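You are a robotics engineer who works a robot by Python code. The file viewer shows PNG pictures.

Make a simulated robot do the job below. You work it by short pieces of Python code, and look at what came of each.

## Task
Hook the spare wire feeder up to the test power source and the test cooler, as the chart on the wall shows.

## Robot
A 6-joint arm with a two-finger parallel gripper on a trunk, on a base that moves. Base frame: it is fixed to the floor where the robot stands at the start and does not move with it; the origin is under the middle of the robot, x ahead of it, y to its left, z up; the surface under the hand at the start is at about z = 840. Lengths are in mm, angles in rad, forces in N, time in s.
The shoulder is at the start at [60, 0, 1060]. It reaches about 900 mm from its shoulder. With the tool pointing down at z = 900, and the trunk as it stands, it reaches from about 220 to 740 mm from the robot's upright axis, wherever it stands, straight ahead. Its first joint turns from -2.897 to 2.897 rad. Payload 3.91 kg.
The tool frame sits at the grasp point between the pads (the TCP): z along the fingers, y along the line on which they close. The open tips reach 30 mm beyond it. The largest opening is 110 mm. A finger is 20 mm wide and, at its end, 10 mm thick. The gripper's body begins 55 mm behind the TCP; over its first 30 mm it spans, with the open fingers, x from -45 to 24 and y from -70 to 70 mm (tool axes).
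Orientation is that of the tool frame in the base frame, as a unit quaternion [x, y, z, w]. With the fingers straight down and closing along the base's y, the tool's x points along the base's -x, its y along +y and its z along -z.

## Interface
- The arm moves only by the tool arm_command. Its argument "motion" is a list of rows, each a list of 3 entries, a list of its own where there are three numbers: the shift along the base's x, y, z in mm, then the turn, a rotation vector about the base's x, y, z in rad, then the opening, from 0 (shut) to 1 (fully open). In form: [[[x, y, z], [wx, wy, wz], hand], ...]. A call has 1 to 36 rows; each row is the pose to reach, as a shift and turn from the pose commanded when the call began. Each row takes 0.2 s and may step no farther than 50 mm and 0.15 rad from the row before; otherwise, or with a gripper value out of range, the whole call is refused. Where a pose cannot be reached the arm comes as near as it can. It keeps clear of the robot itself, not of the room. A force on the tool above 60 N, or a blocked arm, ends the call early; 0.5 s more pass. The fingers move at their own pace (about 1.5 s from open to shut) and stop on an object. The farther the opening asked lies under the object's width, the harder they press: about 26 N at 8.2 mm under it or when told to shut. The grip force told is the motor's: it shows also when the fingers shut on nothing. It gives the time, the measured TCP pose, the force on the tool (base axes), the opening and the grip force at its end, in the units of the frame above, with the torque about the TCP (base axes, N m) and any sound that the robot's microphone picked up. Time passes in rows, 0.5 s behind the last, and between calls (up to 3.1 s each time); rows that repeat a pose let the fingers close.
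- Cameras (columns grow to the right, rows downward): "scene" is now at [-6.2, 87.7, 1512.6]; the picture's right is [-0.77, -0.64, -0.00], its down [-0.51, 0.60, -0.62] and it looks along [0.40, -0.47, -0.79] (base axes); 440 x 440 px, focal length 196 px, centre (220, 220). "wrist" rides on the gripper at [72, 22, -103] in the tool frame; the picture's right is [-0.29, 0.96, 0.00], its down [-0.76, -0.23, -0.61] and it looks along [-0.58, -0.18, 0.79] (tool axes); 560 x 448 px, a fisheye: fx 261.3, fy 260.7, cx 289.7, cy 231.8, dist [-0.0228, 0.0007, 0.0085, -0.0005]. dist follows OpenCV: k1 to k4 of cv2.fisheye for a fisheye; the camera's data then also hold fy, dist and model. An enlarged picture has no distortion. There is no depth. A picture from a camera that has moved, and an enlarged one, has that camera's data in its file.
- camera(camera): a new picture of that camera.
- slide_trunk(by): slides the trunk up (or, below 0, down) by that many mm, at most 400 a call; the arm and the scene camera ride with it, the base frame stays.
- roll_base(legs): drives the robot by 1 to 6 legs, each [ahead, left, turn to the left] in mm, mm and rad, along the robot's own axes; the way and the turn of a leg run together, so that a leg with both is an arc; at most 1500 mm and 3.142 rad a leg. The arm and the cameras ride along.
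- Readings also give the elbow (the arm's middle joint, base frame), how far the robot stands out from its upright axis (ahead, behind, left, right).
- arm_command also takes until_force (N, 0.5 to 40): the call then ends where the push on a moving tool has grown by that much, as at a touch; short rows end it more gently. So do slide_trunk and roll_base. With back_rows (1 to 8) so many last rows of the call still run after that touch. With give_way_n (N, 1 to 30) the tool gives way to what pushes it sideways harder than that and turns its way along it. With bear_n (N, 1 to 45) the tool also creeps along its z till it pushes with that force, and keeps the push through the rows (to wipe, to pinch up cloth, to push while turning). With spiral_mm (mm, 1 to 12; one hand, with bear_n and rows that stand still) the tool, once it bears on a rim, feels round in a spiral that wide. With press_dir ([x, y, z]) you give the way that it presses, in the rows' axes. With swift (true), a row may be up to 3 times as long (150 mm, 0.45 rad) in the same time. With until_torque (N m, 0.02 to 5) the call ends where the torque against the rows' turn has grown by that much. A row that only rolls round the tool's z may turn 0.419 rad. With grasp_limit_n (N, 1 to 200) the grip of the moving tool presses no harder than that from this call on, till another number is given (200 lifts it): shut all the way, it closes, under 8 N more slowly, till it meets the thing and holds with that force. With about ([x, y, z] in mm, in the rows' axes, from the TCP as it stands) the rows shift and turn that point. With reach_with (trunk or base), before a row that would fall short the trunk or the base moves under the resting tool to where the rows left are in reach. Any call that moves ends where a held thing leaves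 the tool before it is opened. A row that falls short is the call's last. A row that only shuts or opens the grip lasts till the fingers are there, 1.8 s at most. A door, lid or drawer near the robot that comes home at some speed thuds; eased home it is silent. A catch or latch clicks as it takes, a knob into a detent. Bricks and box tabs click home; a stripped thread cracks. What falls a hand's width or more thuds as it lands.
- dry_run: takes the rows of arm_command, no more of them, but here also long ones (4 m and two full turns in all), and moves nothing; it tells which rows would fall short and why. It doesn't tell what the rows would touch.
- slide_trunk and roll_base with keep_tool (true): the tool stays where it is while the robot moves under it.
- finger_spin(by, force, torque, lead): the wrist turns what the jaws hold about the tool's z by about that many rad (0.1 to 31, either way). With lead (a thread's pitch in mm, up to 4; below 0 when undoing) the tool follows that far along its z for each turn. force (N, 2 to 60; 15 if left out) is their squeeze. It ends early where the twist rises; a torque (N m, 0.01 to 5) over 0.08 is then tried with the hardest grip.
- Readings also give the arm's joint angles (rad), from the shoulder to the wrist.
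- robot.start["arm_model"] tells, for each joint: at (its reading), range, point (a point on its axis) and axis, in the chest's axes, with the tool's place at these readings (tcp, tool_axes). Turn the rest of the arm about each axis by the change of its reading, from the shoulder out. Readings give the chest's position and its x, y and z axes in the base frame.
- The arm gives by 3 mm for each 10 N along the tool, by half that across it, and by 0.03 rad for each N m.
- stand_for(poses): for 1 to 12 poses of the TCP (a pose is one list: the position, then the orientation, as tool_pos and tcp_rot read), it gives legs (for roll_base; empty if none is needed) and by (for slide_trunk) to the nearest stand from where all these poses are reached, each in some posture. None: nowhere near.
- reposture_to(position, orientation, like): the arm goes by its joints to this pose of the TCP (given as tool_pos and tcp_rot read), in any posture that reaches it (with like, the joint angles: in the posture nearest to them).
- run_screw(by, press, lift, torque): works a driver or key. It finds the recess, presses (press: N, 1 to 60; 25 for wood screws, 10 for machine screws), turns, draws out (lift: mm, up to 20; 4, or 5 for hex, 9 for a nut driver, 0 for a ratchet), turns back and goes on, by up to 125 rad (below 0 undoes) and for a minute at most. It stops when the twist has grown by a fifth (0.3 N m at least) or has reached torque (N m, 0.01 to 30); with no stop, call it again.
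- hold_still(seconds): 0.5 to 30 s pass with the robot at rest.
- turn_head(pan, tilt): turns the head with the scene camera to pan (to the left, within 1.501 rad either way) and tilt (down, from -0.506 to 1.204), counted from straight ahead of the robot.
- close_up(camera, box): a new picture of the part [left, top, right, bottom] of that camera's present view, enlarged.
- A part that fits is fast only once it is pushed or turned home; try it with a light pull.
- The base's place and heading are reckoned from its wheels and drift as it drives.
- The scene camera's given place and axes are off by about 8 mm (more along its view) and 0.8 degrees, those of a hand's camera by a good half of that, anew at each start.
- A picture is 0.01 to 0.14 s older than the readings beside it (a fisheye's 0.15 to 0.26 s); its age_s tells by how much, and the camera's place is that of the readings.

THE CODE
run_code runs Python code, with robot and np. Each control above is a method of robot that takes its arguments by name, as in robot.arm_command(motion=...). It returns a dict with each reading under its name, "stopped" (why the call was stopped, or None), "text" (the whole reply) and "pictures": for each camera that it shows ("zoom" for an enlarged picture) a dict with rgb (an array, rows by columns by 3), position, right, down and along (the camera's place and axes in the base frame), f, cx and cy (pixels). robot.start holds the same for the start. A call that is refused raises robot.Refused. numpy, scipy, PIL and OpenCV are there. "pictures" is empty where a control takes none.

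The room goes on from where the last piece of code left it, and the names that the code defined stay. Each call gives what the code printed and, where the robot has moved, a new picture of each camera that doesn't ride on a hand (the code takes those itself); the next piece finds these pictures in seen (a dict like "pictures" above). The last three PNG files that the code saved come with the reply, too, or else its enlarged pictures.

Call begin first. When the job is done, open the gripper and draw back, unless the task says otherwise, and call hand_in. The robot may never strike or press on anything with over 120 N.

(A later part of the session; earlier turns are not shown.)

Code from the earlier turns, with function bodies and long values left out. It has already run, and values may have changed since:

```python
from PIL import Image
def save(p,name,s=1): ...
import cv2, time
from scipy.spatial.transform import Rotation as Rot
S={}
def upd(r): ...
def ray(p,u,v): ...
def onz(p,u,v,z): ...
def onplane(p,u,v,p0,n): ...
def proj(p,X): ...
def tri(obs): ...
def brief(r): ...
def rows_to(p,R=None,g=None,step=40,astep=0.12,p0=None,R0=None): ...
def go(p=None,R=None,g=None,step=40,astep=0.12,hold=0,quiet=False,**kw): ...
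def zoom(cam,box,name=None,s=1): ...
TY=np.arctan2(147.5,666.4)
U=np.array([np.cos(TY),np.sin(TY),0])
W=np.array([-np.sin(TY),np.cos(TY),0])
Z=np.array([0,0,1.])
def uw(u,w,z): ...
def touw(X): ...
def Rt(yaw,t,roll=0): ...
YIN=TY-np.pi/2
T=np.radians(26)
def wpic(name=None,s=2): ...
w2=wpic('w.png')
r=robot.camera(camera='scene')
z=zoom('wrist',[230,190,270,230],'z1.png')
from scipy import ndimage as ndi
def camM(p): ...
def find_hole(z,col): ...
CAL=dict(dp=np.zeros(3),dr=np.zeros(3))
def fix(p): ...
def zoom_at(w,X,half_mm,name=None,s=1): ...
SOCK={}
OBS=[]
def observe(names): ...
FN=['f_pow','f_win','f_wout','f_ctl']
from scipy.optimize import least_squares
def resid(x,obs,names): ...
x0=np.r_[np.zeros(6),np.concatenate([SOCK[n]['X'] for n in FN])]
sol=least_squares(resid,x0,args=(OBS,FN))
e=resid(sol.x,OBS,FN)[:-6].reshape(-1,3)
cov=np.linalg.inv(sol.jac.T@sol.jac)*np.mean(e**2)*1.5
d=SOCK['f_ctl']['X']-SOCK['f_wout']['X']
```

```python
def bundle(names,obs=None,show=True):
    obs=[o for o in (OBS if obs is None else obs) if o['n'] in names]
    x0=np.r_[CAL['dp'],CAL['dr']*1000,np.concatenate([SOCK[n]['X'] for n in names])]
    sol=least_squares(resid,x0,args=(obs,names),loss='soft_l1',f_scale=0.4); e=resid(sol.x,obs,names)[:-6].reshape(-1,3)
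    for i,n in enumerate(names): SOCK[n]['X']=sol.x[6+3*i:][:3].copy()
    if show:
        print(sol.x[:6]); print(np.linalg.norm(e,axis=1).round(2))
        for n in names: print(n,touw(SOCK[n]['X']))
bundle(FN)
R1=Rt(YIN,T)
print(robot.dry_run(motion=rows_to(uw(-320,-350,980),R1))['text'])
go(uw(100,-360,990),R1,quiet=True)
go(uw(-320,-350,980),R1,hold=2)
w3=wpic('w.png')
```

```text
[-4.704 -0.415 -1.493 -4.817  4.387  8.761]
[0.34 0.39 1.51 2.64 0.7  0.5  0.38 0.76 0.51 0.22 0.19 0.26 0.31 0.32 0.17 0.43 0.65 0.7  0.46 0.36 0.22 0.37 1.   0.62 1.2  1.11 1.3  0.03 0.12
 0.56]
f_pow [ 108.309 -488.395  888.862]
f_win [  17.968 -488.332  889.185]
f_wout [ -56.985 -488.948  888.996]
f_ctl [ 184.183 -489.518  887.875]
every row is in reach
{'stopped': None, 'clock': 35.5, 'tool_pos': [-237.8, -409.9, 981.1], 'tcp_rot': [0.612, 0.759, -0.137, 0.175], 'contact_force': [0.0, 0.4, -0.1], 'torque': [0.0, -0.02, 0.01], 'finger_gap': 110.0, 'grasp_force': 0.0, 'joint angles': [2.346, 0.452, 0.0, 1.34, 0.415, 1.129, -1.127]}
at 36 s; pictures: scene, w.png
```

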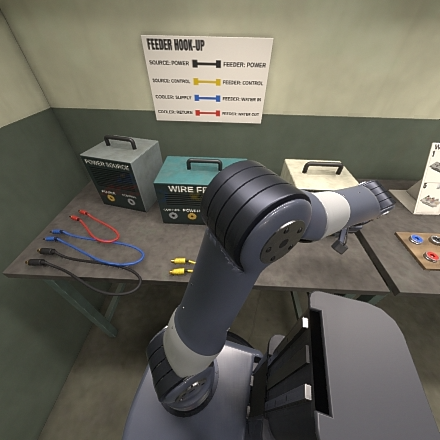

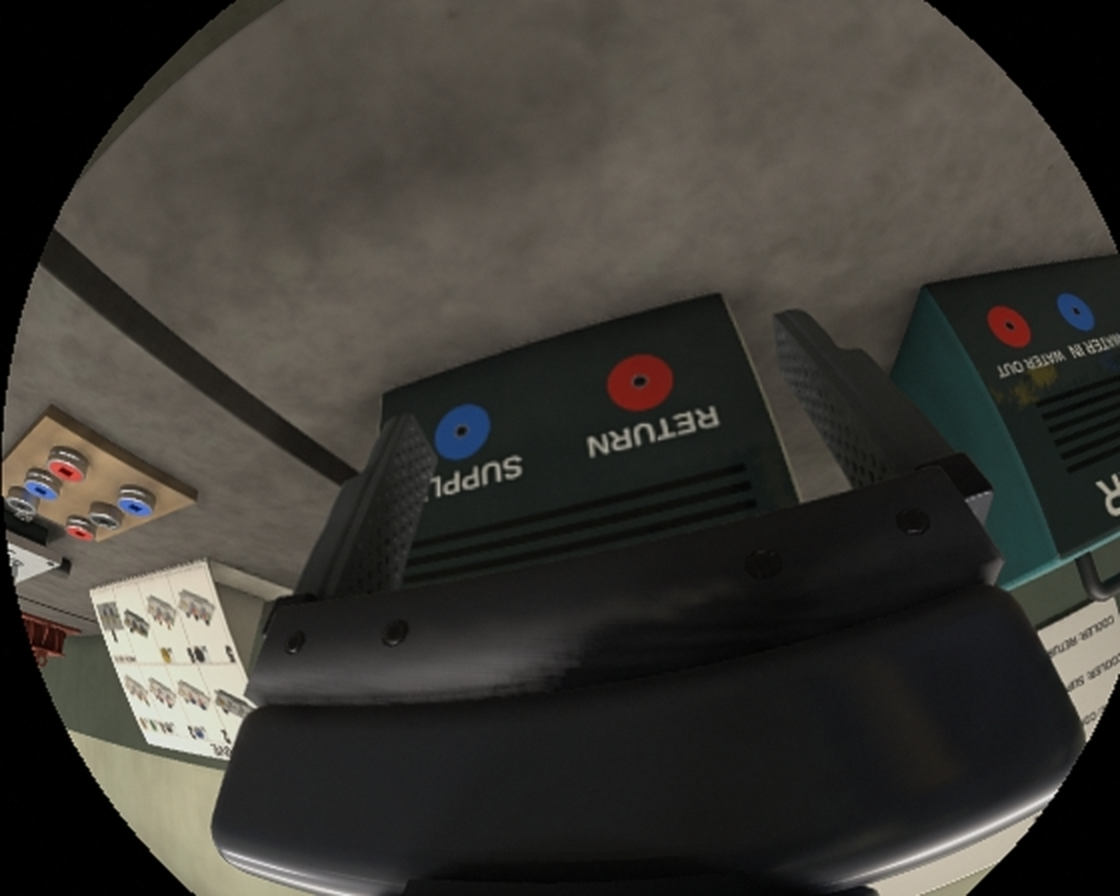

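```python
for n,col,(u,v) in [('c_ret','red',(640,381)),('c_sup','blue',(461,431))]:
    SOCK[n]=dict(col=col,X=onz(fix(w3),u/2,v/2,889)); print(n,touw(SOCK[n]['X']))
CN=['c_ret','c_sup']
print(observe(CN+['f_wout','f_win']))
for (u,w_,z_,dy,t,ro) in [(-370,-370,940,0,26,0),(-380,-360,960,20,20,0),(-260,-360,960,-25,20,0),(-320,-370,1030,0,10,0),(-290,-375,930,0,30,0)]:
    go(uw(u,w_,z_),Rt(YIN+np.radians(dy),np.radians(t),np.radians(ro)),hold=4,quiet=True)
    print(S['r']['joint angles'],observe(CN))
bundle(FN+CN)
d=SOCK['c_ret']['X']-SOCK['c_sup']['X']; print(np.degrees(np.arctan2(d[1],d[0])))
go(uw(-100,-340,1000),R1,quiet=True)
print(robot.dry_run(motion=rows_to(uw(135,-330,960),Rt(TY-0.5,np.radians(10))))['text'])
go(uw(135,-330,960),Rt(TY-0.5,np.radians(10)),hold=3)
w4=wpic('w.png')
```

```text
c_ret [-310.303 -458.226  889.   ]
c_sup [-411.15  -458.155  889.   ]
['c_ret', 'c_sup', 'f_wout', 'f_win']
[2.363, 0.627, 0.0, 1.21, 0.436, 1.093, -1.18] ['c_ret', 'c_sup']
[2.375, 0.7, 0.0, 1.007, 0.346, 1.374, -1.428] ['c_ret', 'c_sup']
[2.145, 0.335, 0.0, 1.545, 0.152, 0.935, -0.431] ['c_ret', 'c_sup']
[2.217, 0.527, 0.0, 1.037, 0.131, 1.464, -0.866] ['c_ret', 'c_sup']
[2.281, 0.469, 0.0, 1.506, 0.531, 0.901, -1.206] ['c_ret']
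[-4.291  0.194 -1.294 -3.707  2.657  6.401]
[0.32 0.42 1.48 2.53 0.75 0.68 0.53 1.01 0.45 0.18 0.17 0.4  0.4  0.36 0.16 0.59 0.75 0.84 0.51 0.35 0.14 0.31 0.98 0.56 1.17 1.02 1.22 0.29 0.43
 0.54 0.71 0.54 0.18 0.22 1.03 0.79 0.54 0.5  0.47 0.36 0.03 0.06 0.16]
f_pow [ 108.07  -488.441  889.03 ]
f_win [  17.867 -488.289  889.686]
f_wout [ -56.889 -488.798  889.698]
f_ctl [ 183.921 -489.636  887.946]
c_ret [-310.859 -456.717  889.983]
c_sup [-410.446 -456.809  890.224]
12.53369786483177
every row is in reach
{'stopped': None, 'clock': 49.0, 'tool_pos': [206.7, -290.7, 963.4], 'tcp_rot': [0.141, 0.986, -0.012, 0.084], 'contact_force': [0.7, 0.4, 0.5], 'torque': [0.0, -0.02, 0.03], 'finger_gap': 110.0, 'grasp_force': 0.0, 'joint angles': [1.192, 0.059, 0.0, 1.82, 0.147, 1.162, -0.96]}
at 49 s; pictures: scene, w.png
```

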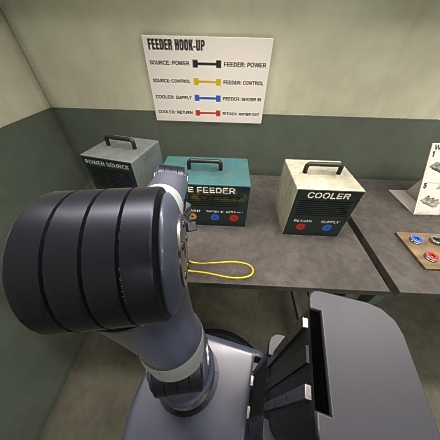

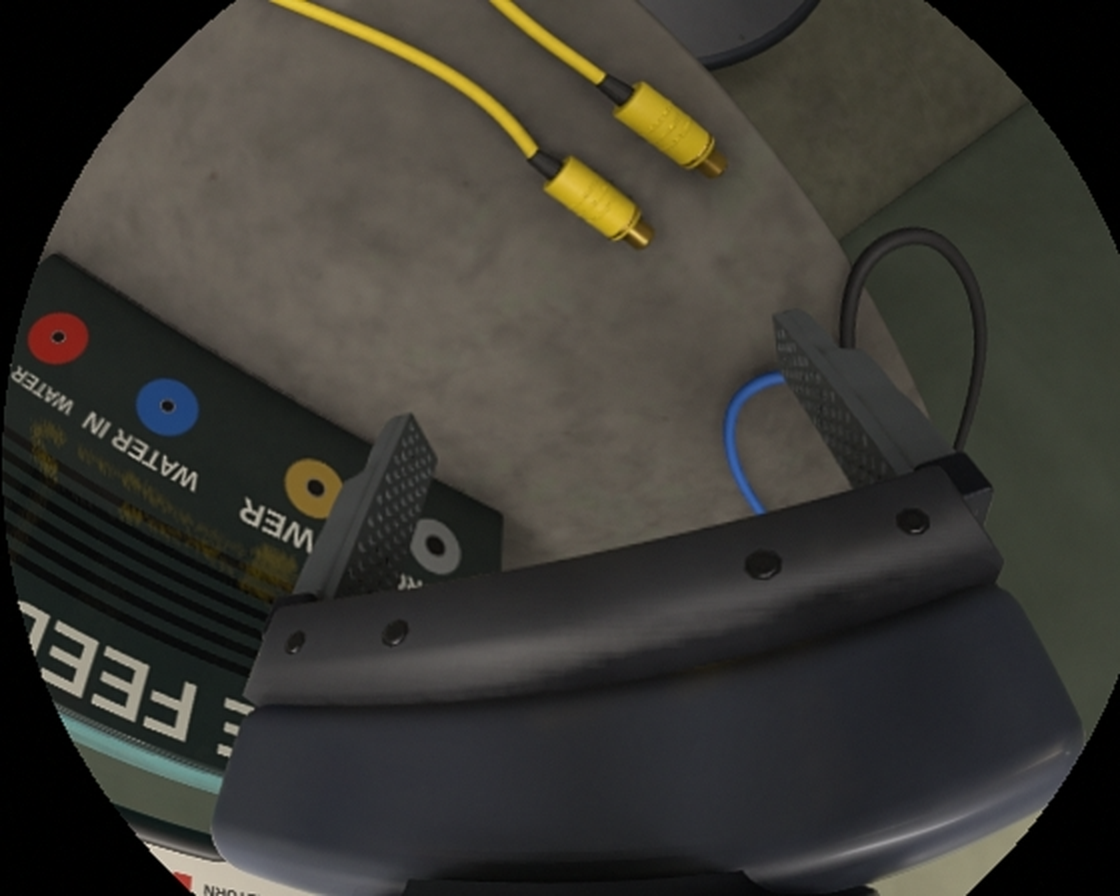

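```python
zy=zoom('wrist',[255,25,375,140],'z1.png',1.5)
print(observe(FN))
Rv=Rt(YIN,0)
go(uw(40,-390,930),Rv,g=0,hold=4)
wc=wpic()
zf=zoom('wrist',[230,140,370,280],'z2.png',1.5)
go(uw(40,-390,882),Rv,quiet=True)
r=go(uw(40,-390,860),Rv,step=1.5,until_force=3)
print(r['text'])
zc=S['p'][2]
go(S['p']+Z*30,Rv)
```

```text
['f_pow', 'f_win', 'f_wout', 'f_ctl']
{'stopped': None, 'clock': 51.9, 'tool_pos': [120.8, -374.0, 926.8], 'tcp_rot': [0.626, 0.78, 0.0, 0.0], 'contact_force': [0.1, 0.1, 0.3], 'torque': [0.0, -0.06, -0.02], 'finger_gap': 0.1, 'grasp_force': 18.2, 'joint angles': [1.407, 0.298, 0.0, 1.66, 0.0, 1.183, -0.056]}
{'stopped': "stopped in row 12: the force on the tool changed by as much as was asked; the commanded pose now lies on the row's line, as far along as the tool got", 'clock': 55.6, 'tool_pos': [123.7, -370.9, 869.6], 'tcp_rot': [0.626, 0.78, 0.0, 0.0], 'contact_force': [-0.1, -0.4, 0.0], 'torque': [-0.03, 0.0, 0.04], 'finger_gap': 0.1, 'grasp_force': 17.8, 'joint angles': [1.4, 0.379, 0.0, 1.752, 0.0, 1.009, -0.049]}
clock: 55.6
tool_pos: [123.7, -370.9, 869.6]
tcp_rot: [0.626, 0.78, 0.0, 0.0]
contact_force: [-0.1, -0.4, 0.0]
torque: [-0.03, 0.0, 0.04]
finger_gap: 0.1
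grasp_force: 17.8
joint angles: [1.4, 0.379, 0.0, 1.752, 0.0, 1.009, -0.049]
elbow: [77.9, -104.2, 1278.5]
joints allow a turn about the tool's z of: [2.967, -2.967]
trunk travel left (down, up): [-370.0, 220.0]
robot x, y, heading: [-0.3, 1.3, -0.0]
stands out: [296.0, 296.0, 296.0, 419.0]
chest position: [-0.2, -0.7, 929.5]
chest axes: [[1.0, 0.0, 0.0002], [0.0, 1.0, 0.0003], [-0.0002, -0.0003, 1.0]]
head pan, tilt: [-1.299, 0.75]
stopped in row 12: the force on the tool changed by as much as was asked; the commanded pose now lies on the row's line, as far along as the tool got
{'stopped': None, 'clock': 56.3, 'tool_pos': [124.5, -370.9, 899.5], 'tcp_rot': [0.626, 0.78, 0.0, 0.0], 'contact_force': [0.5, -1.0, -0.9], 'torque': [0.0, 0.0, 0.0], 'finger_gap': 0.1, 'grasp_force': 17.8, 'joint angles': [1.398, 0.33, 0.0, 1.71, 0.0, 1.098, -0.047]}
at 56 s; pictures: scene, z1.png, z2.png
```

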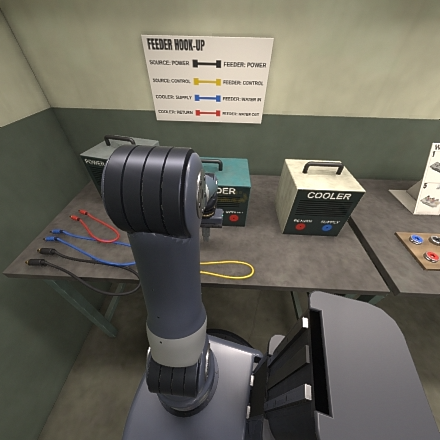

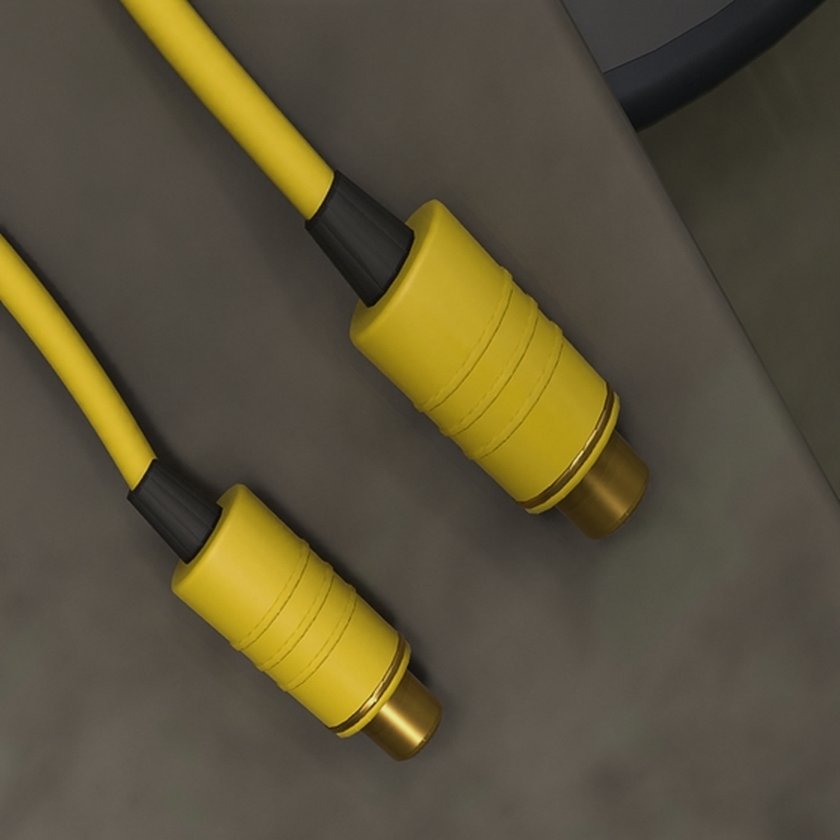

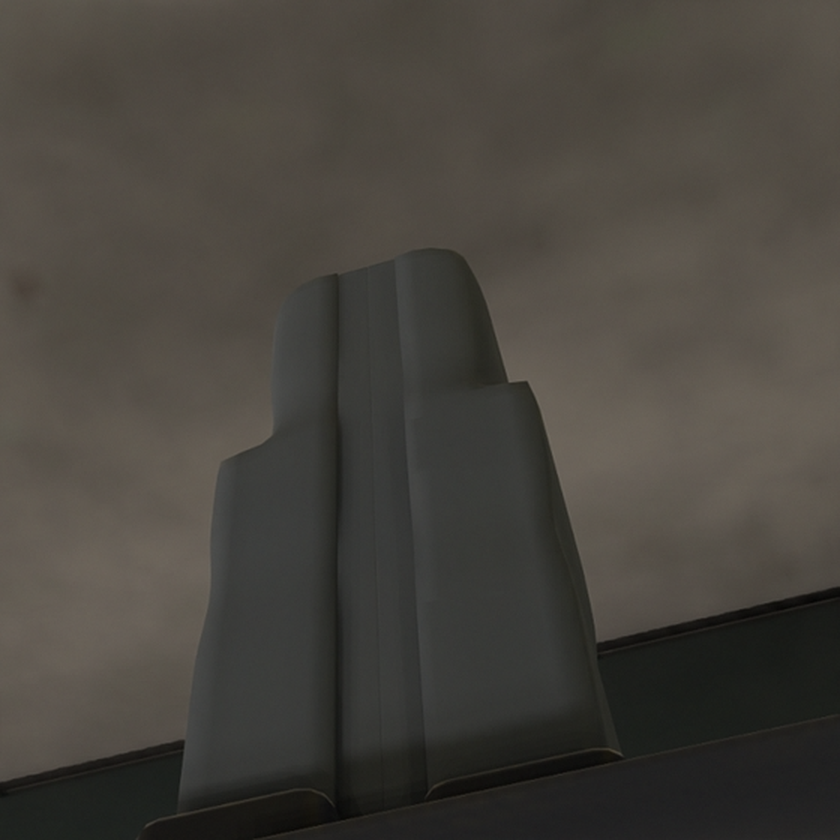

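```python
bundle(FN+CN)
# nominal mount
Ms=[o['R'].inv().as_matrix()@camM(o['z']) for o in OBS]; MNT=Rot.from_matrix(Ms).mean().as_matrix()
PM=np.mean([o['R'].inv().apply(np.array(o['z']['position'])-o['p']) for o in OBS],axis=0)
print(MNT,PM, PM+MNT@CAL['dp'])
def toolof(p):
    p=p.get('raw',p); R=camM(p)@MNT.T; return np.array(p['position'])-R@PM, Rot.from_matrix(R)
def intool(p):
    q=dict(p.get('raw',p)); q['position']=PM; q['right'],q['down'],q['along']=MNT[:,0],MNT[:,1],MNT[:,2]; return fix(q)
zt=intool(zf)
for uv in [(367,268),(373,450),(383,810)]:
    print(onplane(zt,uv[0]/1.5,uv[1]/1.5,[10,0,0],np.array([1.,0,0])))
print(proj(zt,[10,0,30])*1.5,proj(zt,[7,0,30])*1.5)
ZT=839.5
q=fix(zy)
for n,uv in dict(rearL=(172,590),rearR=(243,486),frontL=(343,738),frontR=(409,645),pinL=(398,760),pinR=(441,705),boot=(143,478)).items():
    print(n,touw(onz(q,uv[0]/1.5,uv[1]/1.5,ZT+10)))
```

```text
[-4.991  1.72  -1.08  -1.404  3.279  5.554]
[0.29 0.4  1.45 2.47 0.77 0.69 0.49 0.99 0.63 0.41 0.02 0.49 0.63 0.36 0.29 0.72 0.94 1.04 0.75 0.21 0.4  0.48 0.9  0.46 0.96 0.85 1.27 0.67 0.9
 0.69 0.67 0.51 0.09 0.07 0.97 0.71 0.52 0.36 0.45 0.32 0.09 0.14 0.12 0.16 0.34 0.86 0.09]
f_pow [ 107.302 -488.575  889.75 ]
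f_win [  17.221 -488.412  890.461]
f_wout [ -57.561 -489.019  890.399]
f_ctl [ 183.047 -489.502  888.743]
c_ret [-311.625 -456.851  890.822]
c_sup [-411.065 -456.99   891.077]
[[-0.29  -0.76  -0.582]
 [ 0.957 -0.23  -0.176]
 [ 0.    -0.608  0.794]] [  72.751   22.157 -102.71 ] [  73.518   17.175 -104.614]
[10.    -0.084 28.552]
[10.    -0.011 -4.584]
[ 10.     -0.041 -44.137]
[367.618 261.299] [376.038 287.026]
rearL [ 107.622 -313.894  849.5  ]
rearR [ 106.049 -296.1    849.5  ]
frontL [ 144.348 -310.848  849.5  ]
frontR [ 141.201 -293.2    849.5  ]
pinL [ 154.28  -306.751  849.5  ]
pinR [ 152.532 -295.578  849.5  ]
boot [  94.643 -305.634  849.5  ]
at 56 s; pictures: none, as the robot has not moved
```

```python
def settle(t=0.5): return upd(robot.hold_still(seconds=t))
def goto(p,R=None,tol=0.4,n=3,**kw):
    R=S['R'] if R is None else R
    r=go(p,R,quiet=True,hold=1,**kw)
    if r['stopped']: return r
    for i in range(n):
        r=settle()
        if np.linalg.norm(S['p']-p)<tol and (R*S['R'].inv()).magnitude()<0.006: break
        r=go(p,R,quiet=True)
        if r['stopped']: return r
    return r
def st():
    r=S['r']; print('uwz',touw(S['p']).round(1),'F(uwz)',touw(r['contact_force']).round(1),'gap',r['finger_gap'],'gf',r['grasp_force'],'j',np.round(r['joint angles'],2),'t',r['clock'])
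def drive(du,dw=0,**kw):
    x,y,h=S['r']['robot x, y, heading']; v=U*du+W*dw
    a=v[0]*np.cos(h)+v[1]*np.sin(h); l=-v[0]*np.sin(h)+v[1]*np.cos(h)
    r=upd(robot.roll_base(legs=[[float(a),float(l),0]],**kw)); print(r['stopped'],r['robot x, y, heading']); return r
go(uw(100,-370,1020),Rt(YIN+0.6,np.radians(15)),g=0.35,quiet=True)
drive(120)
Rg=Rt(TY,T)
print(robot.dry_run(motion=rows_to(uw(560,-470,990),Rg))['text'])
go(uw(420,-400,1010),Rg,quiet=True)
goto(uw(560,-470,980),Rg); st()
w5=wpic('w.png')
```

```text
None [117.5, 24.4, -0.001]
every row is in reach
uwz [ 559.1 -469.4  979.9] F(uwz) [-0.3 -0.4 -0.3] gap 38.1 gf 0.0 j [ 0.79  0.69  0.    0.98  0.41  1.24 -1.09] t 66.9
at 67 s; pictures: scene, w.png
```

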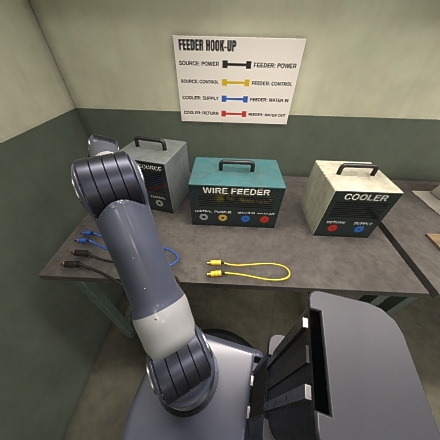

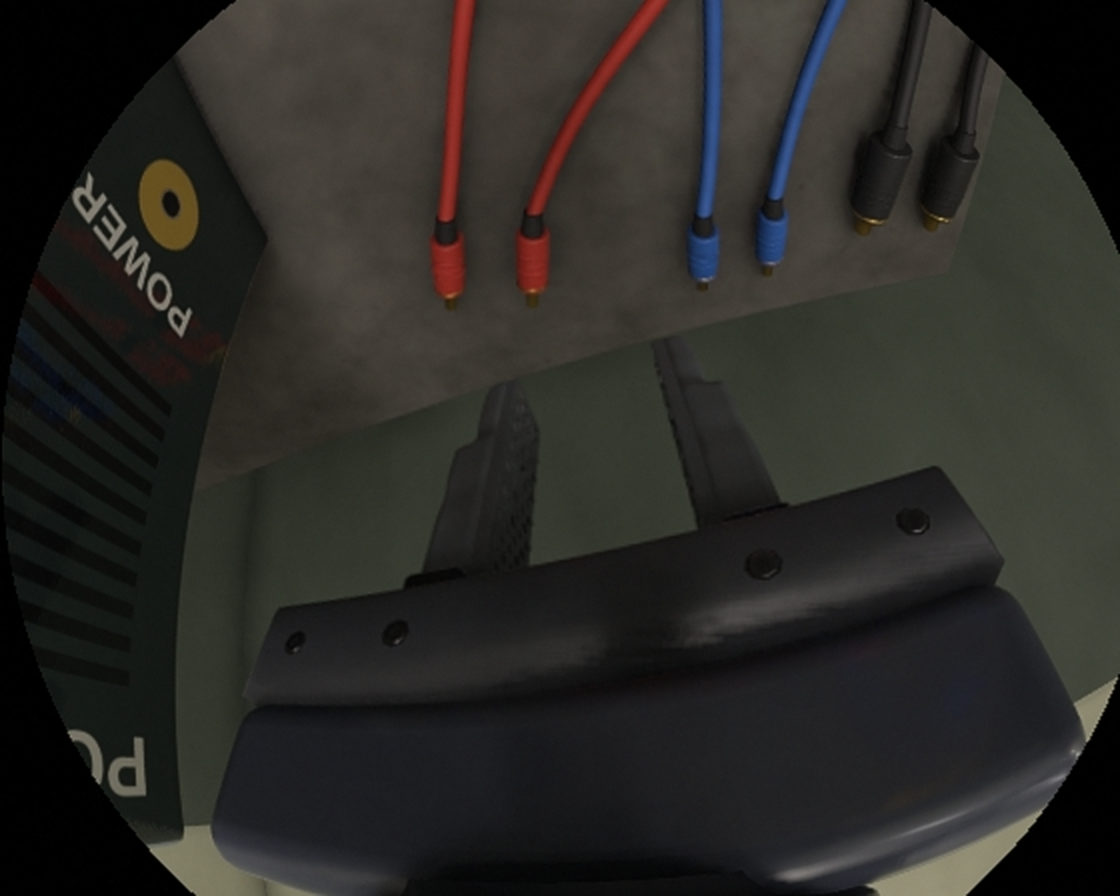

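```python
def projN(p,X):
    X=np.asarray(X,float)-np.array(p['position'])
    x,y,z=X@np.array(p['right']),X@np.array(p['down']),X@np.array(p['along'])
    if p.get('model')=='fisheye':
        r=np.maximum(np.hypot(x,y),1e-9); th=np.arctan2(r,z); k=p['dist']
        td=th*(1+k[0]*th**2+k[1]*th**4+k[2]*th**6+k[3]*th**8)
        return np.stack([p['cx']+p['f']*td*x/r,p['cy']+p['fy']*td*y/r],-1)
    z=np.where(z<1e-3,1e-3,z)
    return np.stack([p['cx']+p['f']*x/z,p['cy']+p.get('fy',p['f'])*y/z],-1)
def topview(p,u0,u1,w0,w1,z,s,name,grid=10,gain=1.3):
    # picture: u grows to the LEFT, w grows DOWN (as seen from the robot)
    us=np.arange(u1,u0,-1/s); ws=np.arange(w0,w1,1/s); UU,WW=np.meshgrid(us,ws)
    X=UU[...,None]*U+WW[...,None]*W+Z*z; uv=projN(p,X).astype(np.float32)
    im=cv2.remap(np.ascontiguousarray(p['rgb']).astype(np.uint8),uv[...,0],uv[...,1],cv2.INTER_CUBIC)
    im=np.clip(im*gain,0,255).astype(np.uint8); ov=im.copy()
    for u in np.arange(np.ceil(u0/grid)*grid,u1,grid):
        x=int(round((u1-u)*s)); cv2.line(ov,(x,0),(x,im.shape[0]),(255,255,255),1)
    for w in np.arange(np.ceil(w0/grid)*grid,w1,grid):
        y=int(round((w-w0)*s)); cv2.line(ov,(0,y),(im.shape[1],y),(255,255,255),1)
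    im=cv2.addWeighted(im,0.8,ov,0.2,0)
    for u in np.arange(np.ceil(u0/grid)*grid,u1,grid): cv2.putText(im,'%d'%u,(int((u1-u)*s)-12,12),0,0.4,(255,255,0),1)
    for w in np.arange(np.ceil(w0/grid)*grid,w1,grid): cv2.putText(im,'%d'%w,(0,int((w-w0)*s)+4),0,0.4,(0,255,255),1)
    Image.fromarray(im).save(name)
def cmask(z,col):
    im=ndi.gaussian_filter(np.asarray(z['rgb']).astype(float),(1,1,0)); R_,G_,B_=im[...,0],im[...,1],im[...,2]
    if col=='blue': return (B_>1.45*R_+3)&(B_>1.2*G_)
    if col=='red': return (R_>1.7*G_)&(R_>1.7*B_)&(R_>25)
    if col=='yellow': return (R_>1.8*B_+5)&(G_>1.6*B_)&(G_>0.78*R_)&(R_>55)
def circ(c,a,r,n=48):
    e1=np.cross(a,[0.3,0.2,1]); e1/=np.linalg.norm(e1); e2=np.cross(a,e1); t=np.linspace(0,2*np.pi,n,endpoint=False)
    return c+r*(np.cos(t)[:,None]*e1+np.sin(t)[:,None]*e2)
def hull(q,F,a,r,s0,s1):
    P=projN(q,np.r_[circ(F+a*s0,a,r),circ(F+a*s1,a,r)]).astype(np.float32)
    return cv2.convexHull(P)[:,0,:]
def draw_plug(q,F,a,D,name,s=1.5,extra=None,gain=1.4):
    im=cv2.resize(np.clip(np.asarray(q['rgb'])*gain,0,255).astype(np.uint8),None,fx=s,fy=s,interpolation=cv2.INTER_CUBIC)
    def pl(P,c): cv2.polylines(im,[np.round(((P+0.5)*s-0.5)*16).astype(np.int32)],True,c,1,cv2.LINE_AA,4)
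    pl(hull(q,F,a,D['r'],-D['L'],0),(0,255,0)); pl(projN(q,circ(F-a*D['L'],a,D['r'])),(0,255,0)); pl(hull(q,F,a,D['pr'],0,D['pl']),(0,255,255))
    for P in (extra or []): pl(projN(q,P),(255,0,255))
    Image.fromarray(im).save(name)
X=onz(fix(w5),490/2,265/2,ZT+7); print(touw(X))
zr=zoom_at(w5,X,45,'z1.png',1.5)
c=touw(X)
topview(fix(zr),c[0]-45,c[0]+45,c[1]-40,c[1]+40,ZT+7,10,'t.png')
```

```text
[ 599.893 -510.258  846.5  ]
at 67 s; pictures: z1.png, t.png
```

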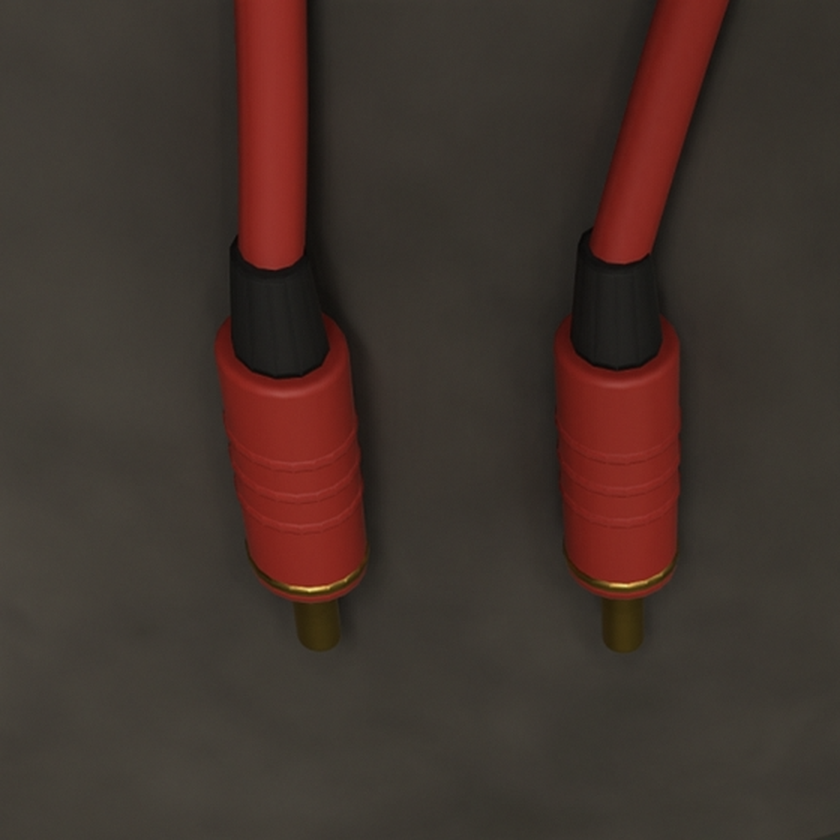

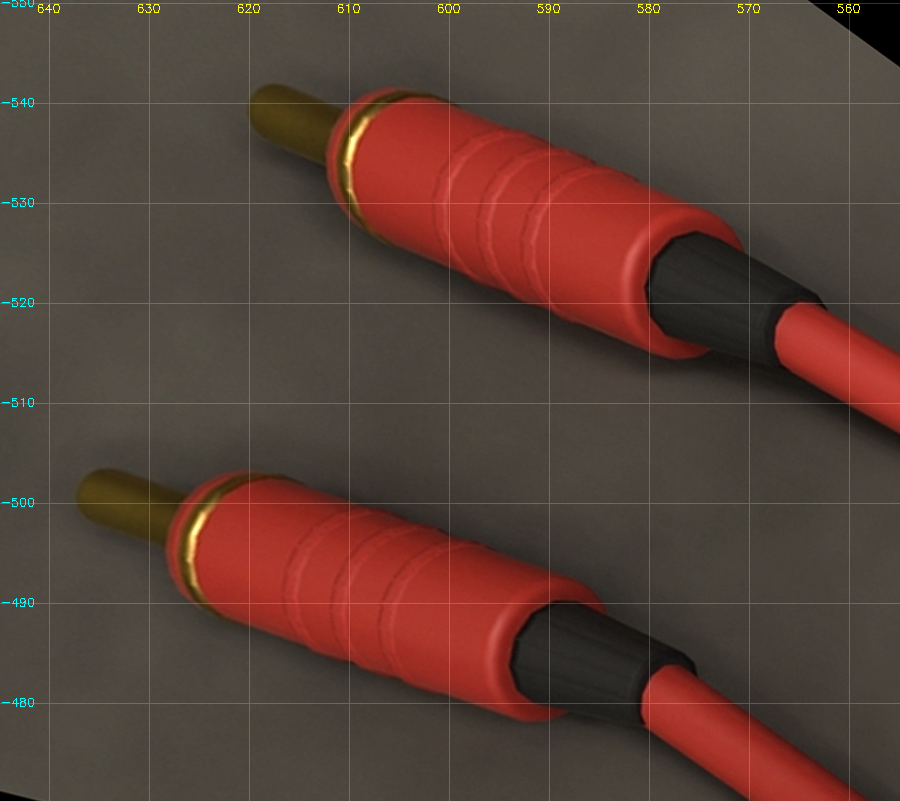

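```python
DIM={'red':dict(r=7,L=32,pr=2.6,pl=14),'blue':dict(r=7,L=32,pr=2.6,pl=14),'yellow':dict(r=9.25,L=36,pr=5.7,pl=12),'black':dict(r=12,L=45,pr=4.5,pl=14)}
ANG=np.linspace(0,2*np.pi,72,endpoint=False); DIRS=np.c_[np.cos(ANG),np.sin(ANG)]
def body_pts(q,col,Xc):
    m=cmask(q,col); m=ndi.binary_opening(m,iterations=1); mc=ndi.binary_closing(m,iterations=6)
    lab,n=ndi.label(mc); c=projN(q,Xc).round().astype(int); k=lab[c[1],c[0]]
    ys,xs=np.nonzero((lab==k)&m); return np.c_[xs,ys].astype(float)
def axis(yaw,pitch=0): return np.array([np.cos(yaw)*np.cos(pitch),np.sin(yaw)*np.cos(pitch),np.sin(pitch)])
def fit_table(q,col,Xc,yaw0,free=False):
    D=DIM[col]; P=body_pts(q,col,Xc); h=(P@DIRS.T).max(0)+0.3
    def f(x):
        r,L=(x[3],x[4]) if free else (D['r'],D['L']); a=axis(x[2]); F=np.array([x[0],x[1],ZT+r]); b=0.7
        M=projN(q,np.r_[circ(F-a*b,a,r),circ(F-a*(L-b),a,r),circ(F,a,r-b),circ(F-a*L,a,r-b)])
        return (M@DIRS.T).max(0)-h
    F0=Xc+axis(yaw0)*D['L']/2; x0=[F0[0],F0[1],yaw0]+([D['r'],D['L']] if free else [])
    s=least_squares(f,x0,loss='soft_l1',f_scale=1.0); x=s.x
    F=np.array([x[0],x[1],ZT+(x[3] if free else D['r'])]); print(col,'front',touw(F),'yaw',round(np.degrees(x[2]-TY),1),x[3:],'rms',np.sqrt(np.mean(f(x)**2)).round(2))
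    return F,x[2]
q=fix(zr)
F1,y1=fit_table(q,'red',uw(606,-491,ZT+7),TY-0.3,True)
F2,y2=fit_table(q,'red',uw(591,-528,ZT+7),TY-0.4,True)
draw_plug(q,F2,axis(y2),DIM['red'],'z1.png')
GZ=27.0
def tcp_for(G,R): return G-R.apply([0,0,GZ])
Rg=Rt(y2,T); G=F2-axis(y2)*17
print(robot.dry_run(motion=rows_to(tcp_for(G,Rg),Rg))['text'])
goto(tcp_for(G,Rg)+Z*45,Rg,g=0.28); st()
w6=wpic('w.png')
```

```text
red front [ 621.102 -496.142  847.032] yaw -19.3 [ 7.532 33.977] rms 1.74
red front [ 605.478 -534.059  847.043] yaw -23.0 [ 7.543 33.137] rms 1.82
every row is in reach
uwz [ 578.3 -522.7  916.7] F(uwz) [-0.8  0.2  0.4] gap 30.9 gf 0.1 j [ 0.77  0.83  0.    0.95  0.29  1.   -0.7 ] t 70.9
at 71 s; pictures: scene, z1.png, w.png
```

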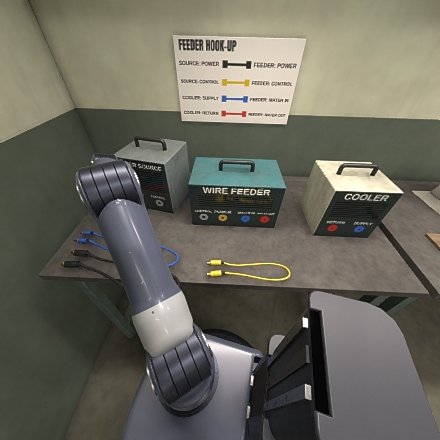

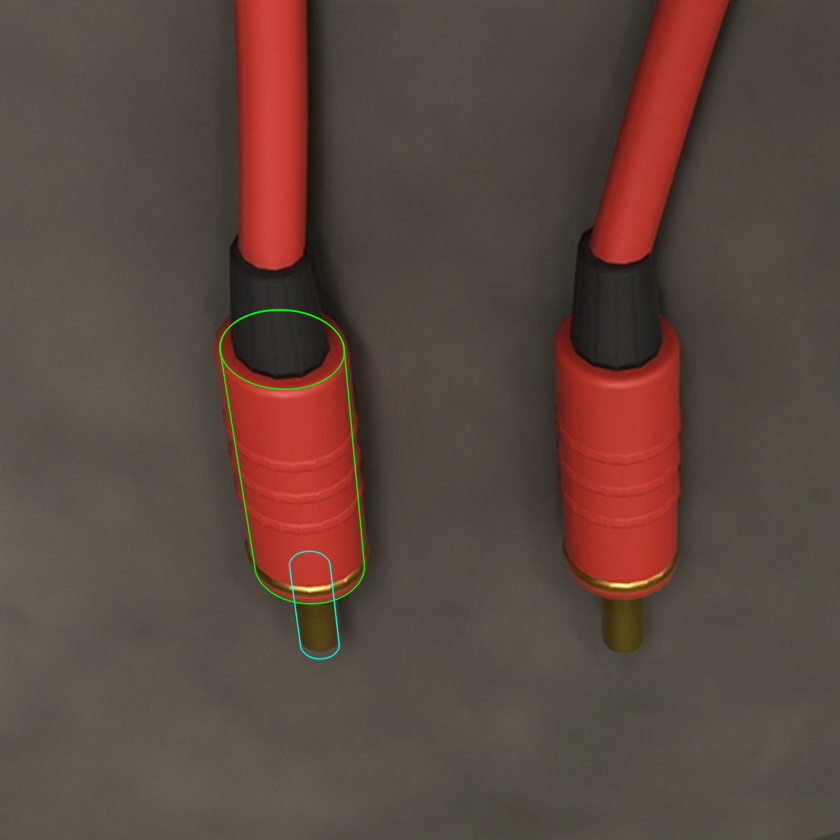

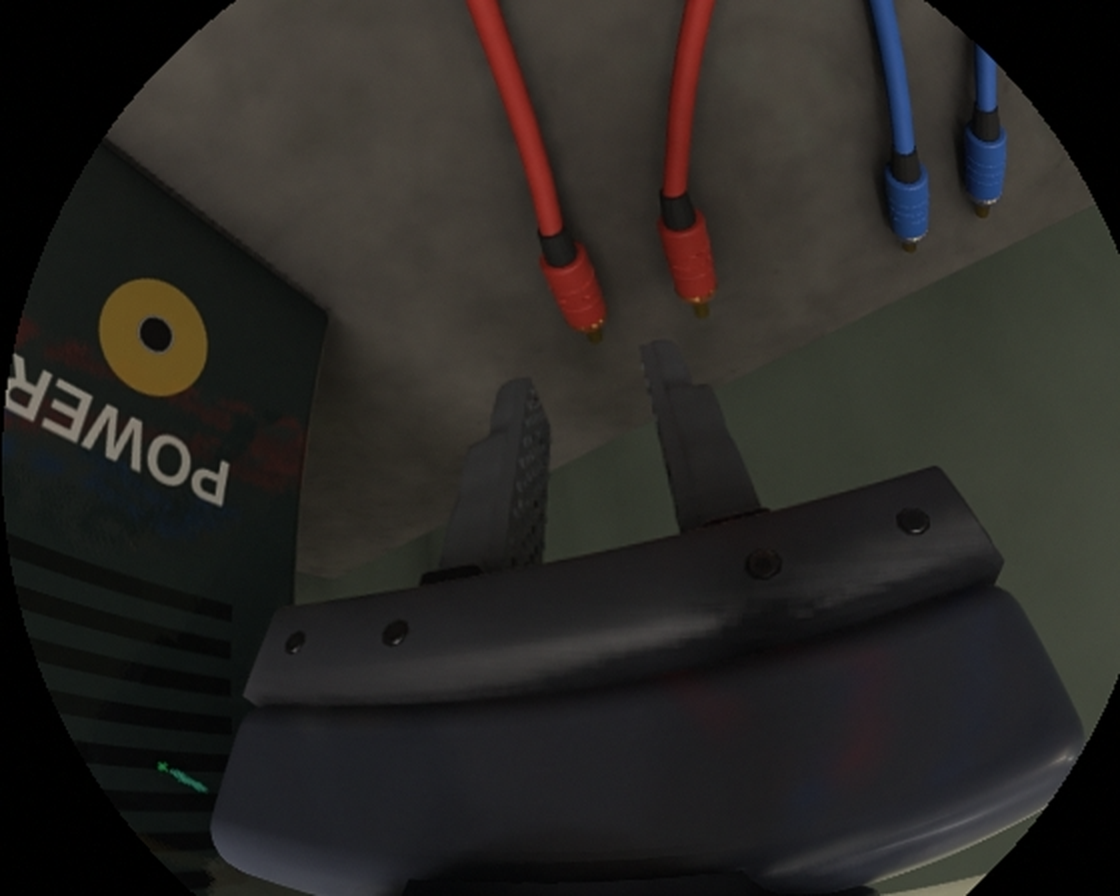

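```python
DIM['red'].update(r=7.5,L=33,pr=2.8,pl=13); DIM['blue'].update(DIM['red'])
def refit(col,F,yaw,name='z1.png'):
    D=DIM[col]; w=wpic(); C=F-axis(yaw)*D['L']/2
    q=fix(zoom_at(w,C,D['L']*0.95)); F,yaw=fit_table(q,col,C,yaw); draw_plug(q,F,axis(yaw),D,name,1.2); return F,yaw
F2,y2=refit('red',F2,y2)
def descend(F,yaw,back,tilt=T,lift=0.8):
    R=Rt(yaw,tilt); G=F-axis(yaw)*back; G[2]=ZT+7.0; P=tcp_for(G,R)
    r=goto(P+Z*16,R,step=10); 
    if r['stopped']: return r
    r=go(P-Z*3,R,step=1.5,until_force=3,quiet=True); st(); print('touch offset',S['p'][2]-P[2])
    if r['stopped']: go(S['p']+Z*lift,R,quiet=True)
    settle(); st(); print('lateral err',R.inv().apply(S['p']-P))
    return r
r=descend(F2,y2,17)
w7=wpic('w.png')
```

```text
red front [ 605.054 -534.534  847.   ] yaw -22.4 [] rms 2.66
{'stopped': "stopped in row 14: the force on the tool changed by as much as was asked; the commanded pose now lies on the row's line, as far along as the tool got", 'clock': 78.7, 'tool_pos': [677.1, -387.2, 871.3], 'tcp_rot': [0.085, 0.971, -0.019, 0.224], 'contact_force': [0.1, 1.1, -0.2], 'torque': [-0.01, 0.03, 0.0], 'finger_gap': 30.9, 'grasp_force': 0.0, 'joint angles': [0.77, 0.873, 0.0, 1.005, 0.319, 0.906, -0.75]}
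uwz [ 577.4 -524.4  871.3] F(uwz) [ 0.3  1.1 -0.2] gap 30.9 gf 0.0 j [ 0.77  0.87  0.    1.    0.32  0.91 -0.75] t 78.7
touch offset 0.5325607499224816
uwz [ 577.5 -524.3  871.3] F(uwz) [-0.8 -0.3  0.7] gap 30.9 gf 0.0 j [ 0.77  0.87  0.    1.    0.32  0.91 -0.75] t 79.4
lateral err [ 0.216 -1.017 -0.698]
at 79 s; pictures: scene, z1.png, w.png
```

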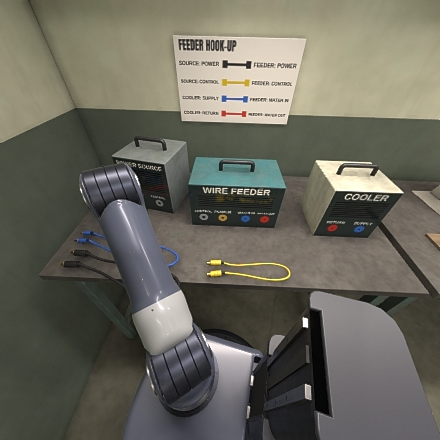

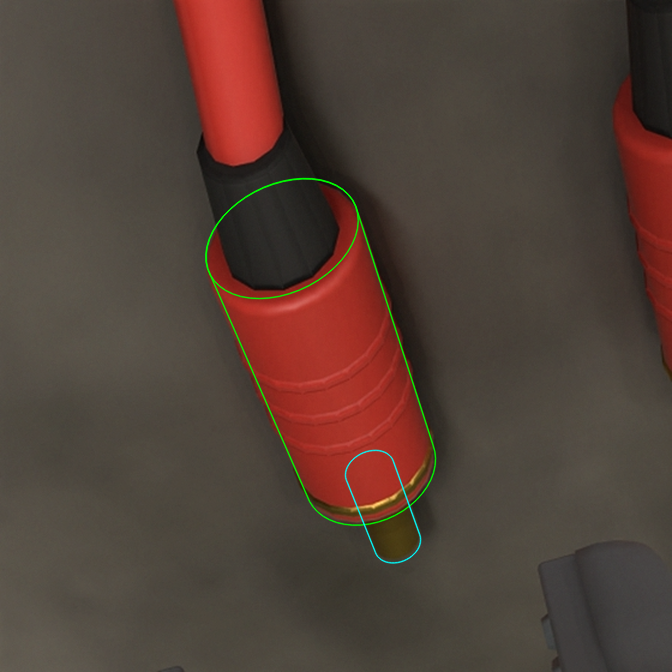

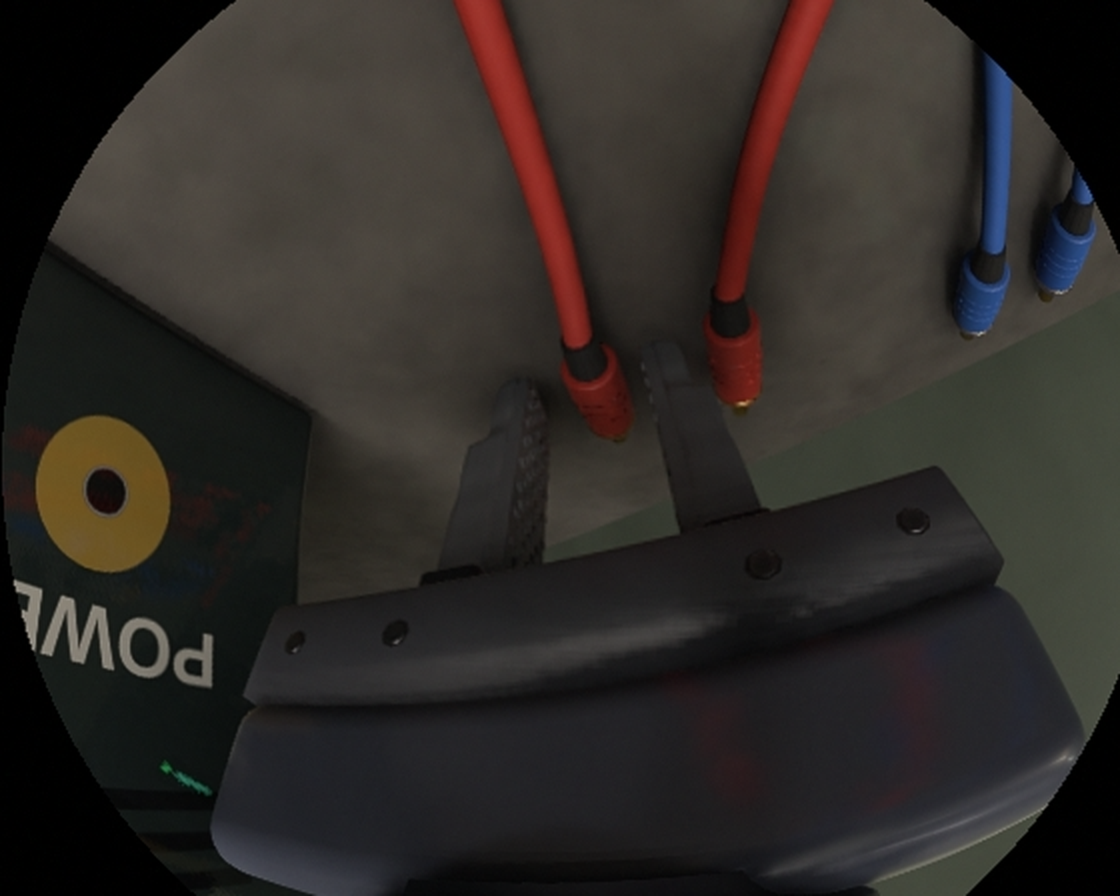

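```python
def grip(g,n=3,**kw):
    S['g']=g; r=upd(robot.arm_command(motion=[[[0,0,0],[0,0,0],g]]*n,**kw)); st(); 
    if r['stopped']: print(r['stopped'])
    return r
def rel(d,step=10,**kw):
    d=np.array(d,float); n=int(max(1,np.ceil(np.linalg.norm(d)/step)))
    r=upd(robot.arm_command(motion=[[(d*i/n).tolist(),[0,0,0],S['g']] for i in range(1,n+1)],**kw))
    if r['stopped']: print(r['stopped'])
    if 'sound' in r['text'].lower() or 'click' in r['text'].lower(): print([l for l in r['text'].split('\n') if 'sound' in l.lower() or 'click' in l.lower()])
    return r
grip(0.0)
HB=[255,150,345,240]
za=zoom('wrist',HB)
rel([0,0,40]); settle(); st()
zb=zoom('wrist',HB)
# predicted pose in tool frame
tp,tR=toolof(za); Ft=tR.inv().apply(F2-tp); at=tR.inv().apply(axis(y2)); Ft[1]=0; at[1]=0; print(Ft,at)
draw_plug(intool(za),Ft,at,DIM['red'],'z1.png'); draw_plug(intool(zb),Ft,at,DIM['red'],'z2.png')
```

```text
uwz [ 578.8 -524.4  872.5] F(uwz) [-0.3  0.2 -0.4] gap 13.2 gf 26.0 j [ 0.77  0.88  0.    1.    0.32  0.92 -0.76] t 80.8
uwz [ 578.7 -524.6  911. ] F(uwz) [-0.6  0.  -1. ] gap 13.2 gf 26.2 j [ 0.77  0.83  0.    0.96  0.3   1.   -0.73] t 82.6
[-13.003   0.     34.167] [-0.9    0.     0.436]
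at 83 s; pictures: scene, z1.png, z2.png
```

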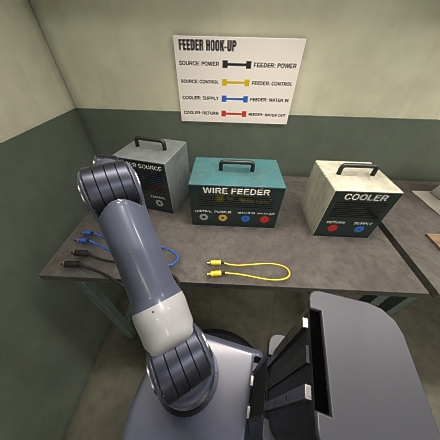

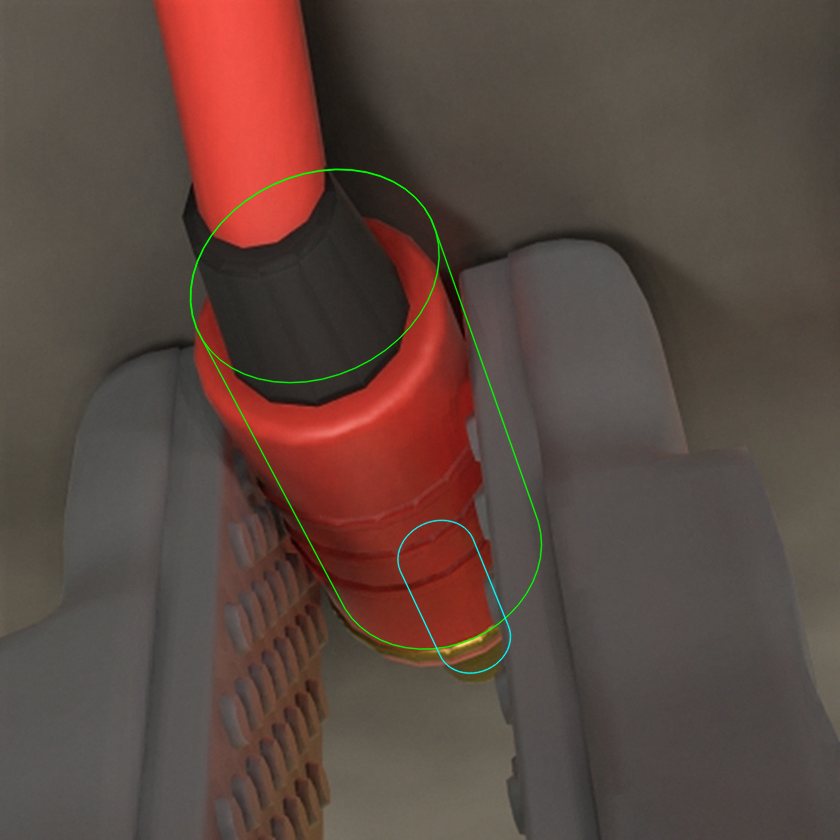

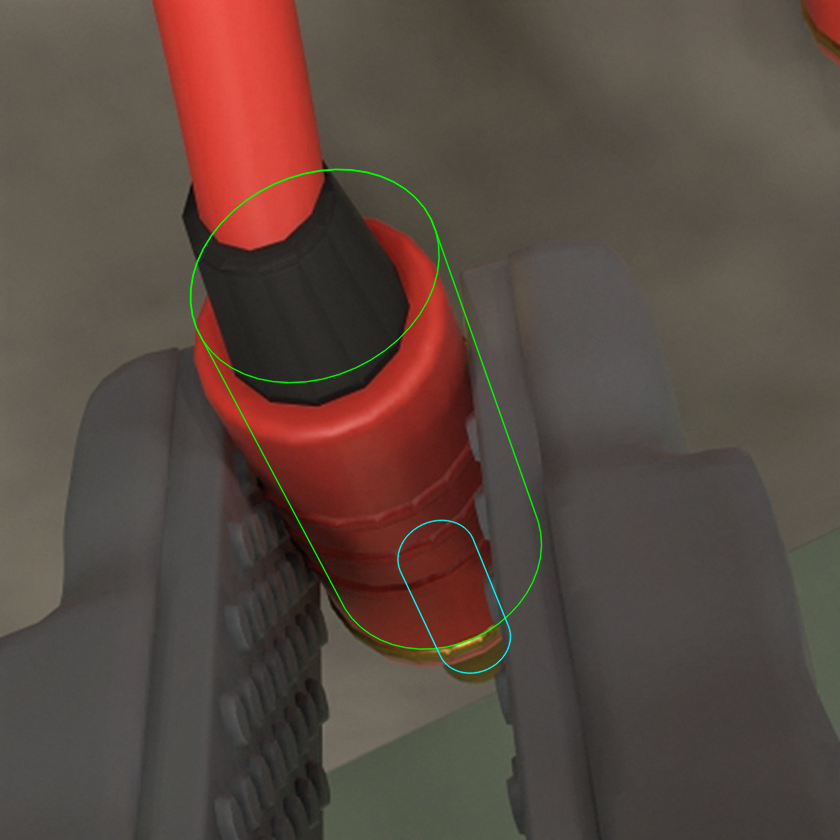

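```python
def body_model(F,a,D,b=0.7):
    r,L=D['r'],D['L']; return np.r_[circ(F-a*b,a,r),circ(F-a*(L-b),a,r),circ(F,a,r-b),circ(F-a*L,a,r-b)]
def pin_model(F,a,D,b=0.4):
    return np.r_[circ(F,a,D['pr']),circ(F+a*(D['pl']-b),a,D['pr']),circ(F+a*D['pl'],a,D['pr']-b)]
def sdist(q,M,pts):
    H=cv2.convexHull(projN(q,M).astype(np.float32))[:,0,:].astype(int*0+1 if False else np.float32)
    P=projN(q,M); idx=cv2.convexHull(P.astype(np.float32),returnPoints=False)[:,0]; H=P[idx]
    E=np.roll(H,-1,0)-H; N=np.c_[E[:,1],-E[:,0]]; N/=np.maximum(np.linalg.norm(N,axis=1),1e-9)[:,None]
    if ((H.mean(0)-H)*N).sum(1).mean()>0: N=-N
    return np.array([((p-H)*N).sum(1).max() for p in pts])
def hand_pose(x):
    a=np.array([-np.cos(x[2])*np.cos(x[4]),np.sin(x[4]),np.sin(x[2])*np.cos(x[4])]); C=np.array([x[0],x[3],x[1]]); return C,a
def fit_hand(z,col,body=None,pin=None,s=1.5,x0=None,name='z2.png'):
    D=DIM[col]; q=intool(z); x0=np.array([1,26,T,0,0.]) if x0 is None else x0
    if body is None:
        P=body_pts(q,col,np.array([4.,0,21])); h=(P@DIRS.T).max(0)+0.3
    def f(x):
        C,a=hand_pose(x); F=C+a*D['L']/2; out=[]
        if body is None:
            e=(projN(q,body_model(F,a,D))@DIRS.T).max(0)-h
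            out+=list(np.where(e>0,1.5*np.sqrt(np.log1p((e/1.5)**2)),e))
        else: out+=list(sdist(q,body_model(F,a,D),(np.array(body)+0.5)/s-0.5))
        if pin is not None: out+=list(sdist(q,pin_model(F,a,D),(np.array(pin)+0.5)/s-0.5))
        out+=[x[3]/0.3,x[4]/0.01]
        return np.array(out)
    sol=least_squares(f,x0,x_scale=[1,1,.03,1,.03]); x=sol.x; C,a=hand_pose(x); F=C+a*D['L']/2
    print('centre',C,'pitch',round(np.degrees(x[2]),1),'yaw',round(np.degrees(x[4]),1),'front',F,'tip',F+a*D['pl'],'rms',np.sqrt(np.mean(f(x)**2)).round(2))
    draw_plug(q,F,a,D,name); return dict(F=F,a=a,x=x,col=col)
H1=fit_hand(zb,'red',name='z1.png')
H2=fit_hand(zb,'red',body=[(195,350),(200,378),(290,530),(335,610),(385,658),(430,666),(480,655),(425,252),(440,285),(467,355),(372,218),(400,226),(206,303)],pin=[(470,683),(495,676),(450,677)])
```

```text
centre [ 2.57  -0.026 22.653] pitch 33.5 yaw -0.7 front [-11.195  -0.223  31.749] tip [-22.04   -0.378  38.916] rms 1.72
centre [ 0.558 -0.268 25.332] pitch 28.1 yaw 0.4 front [-13.992  -0.142  33.112] tip [-25.456  -0.042  39.242] rms 0.87
at 83 s; pictures: z1.png, z2.png
```

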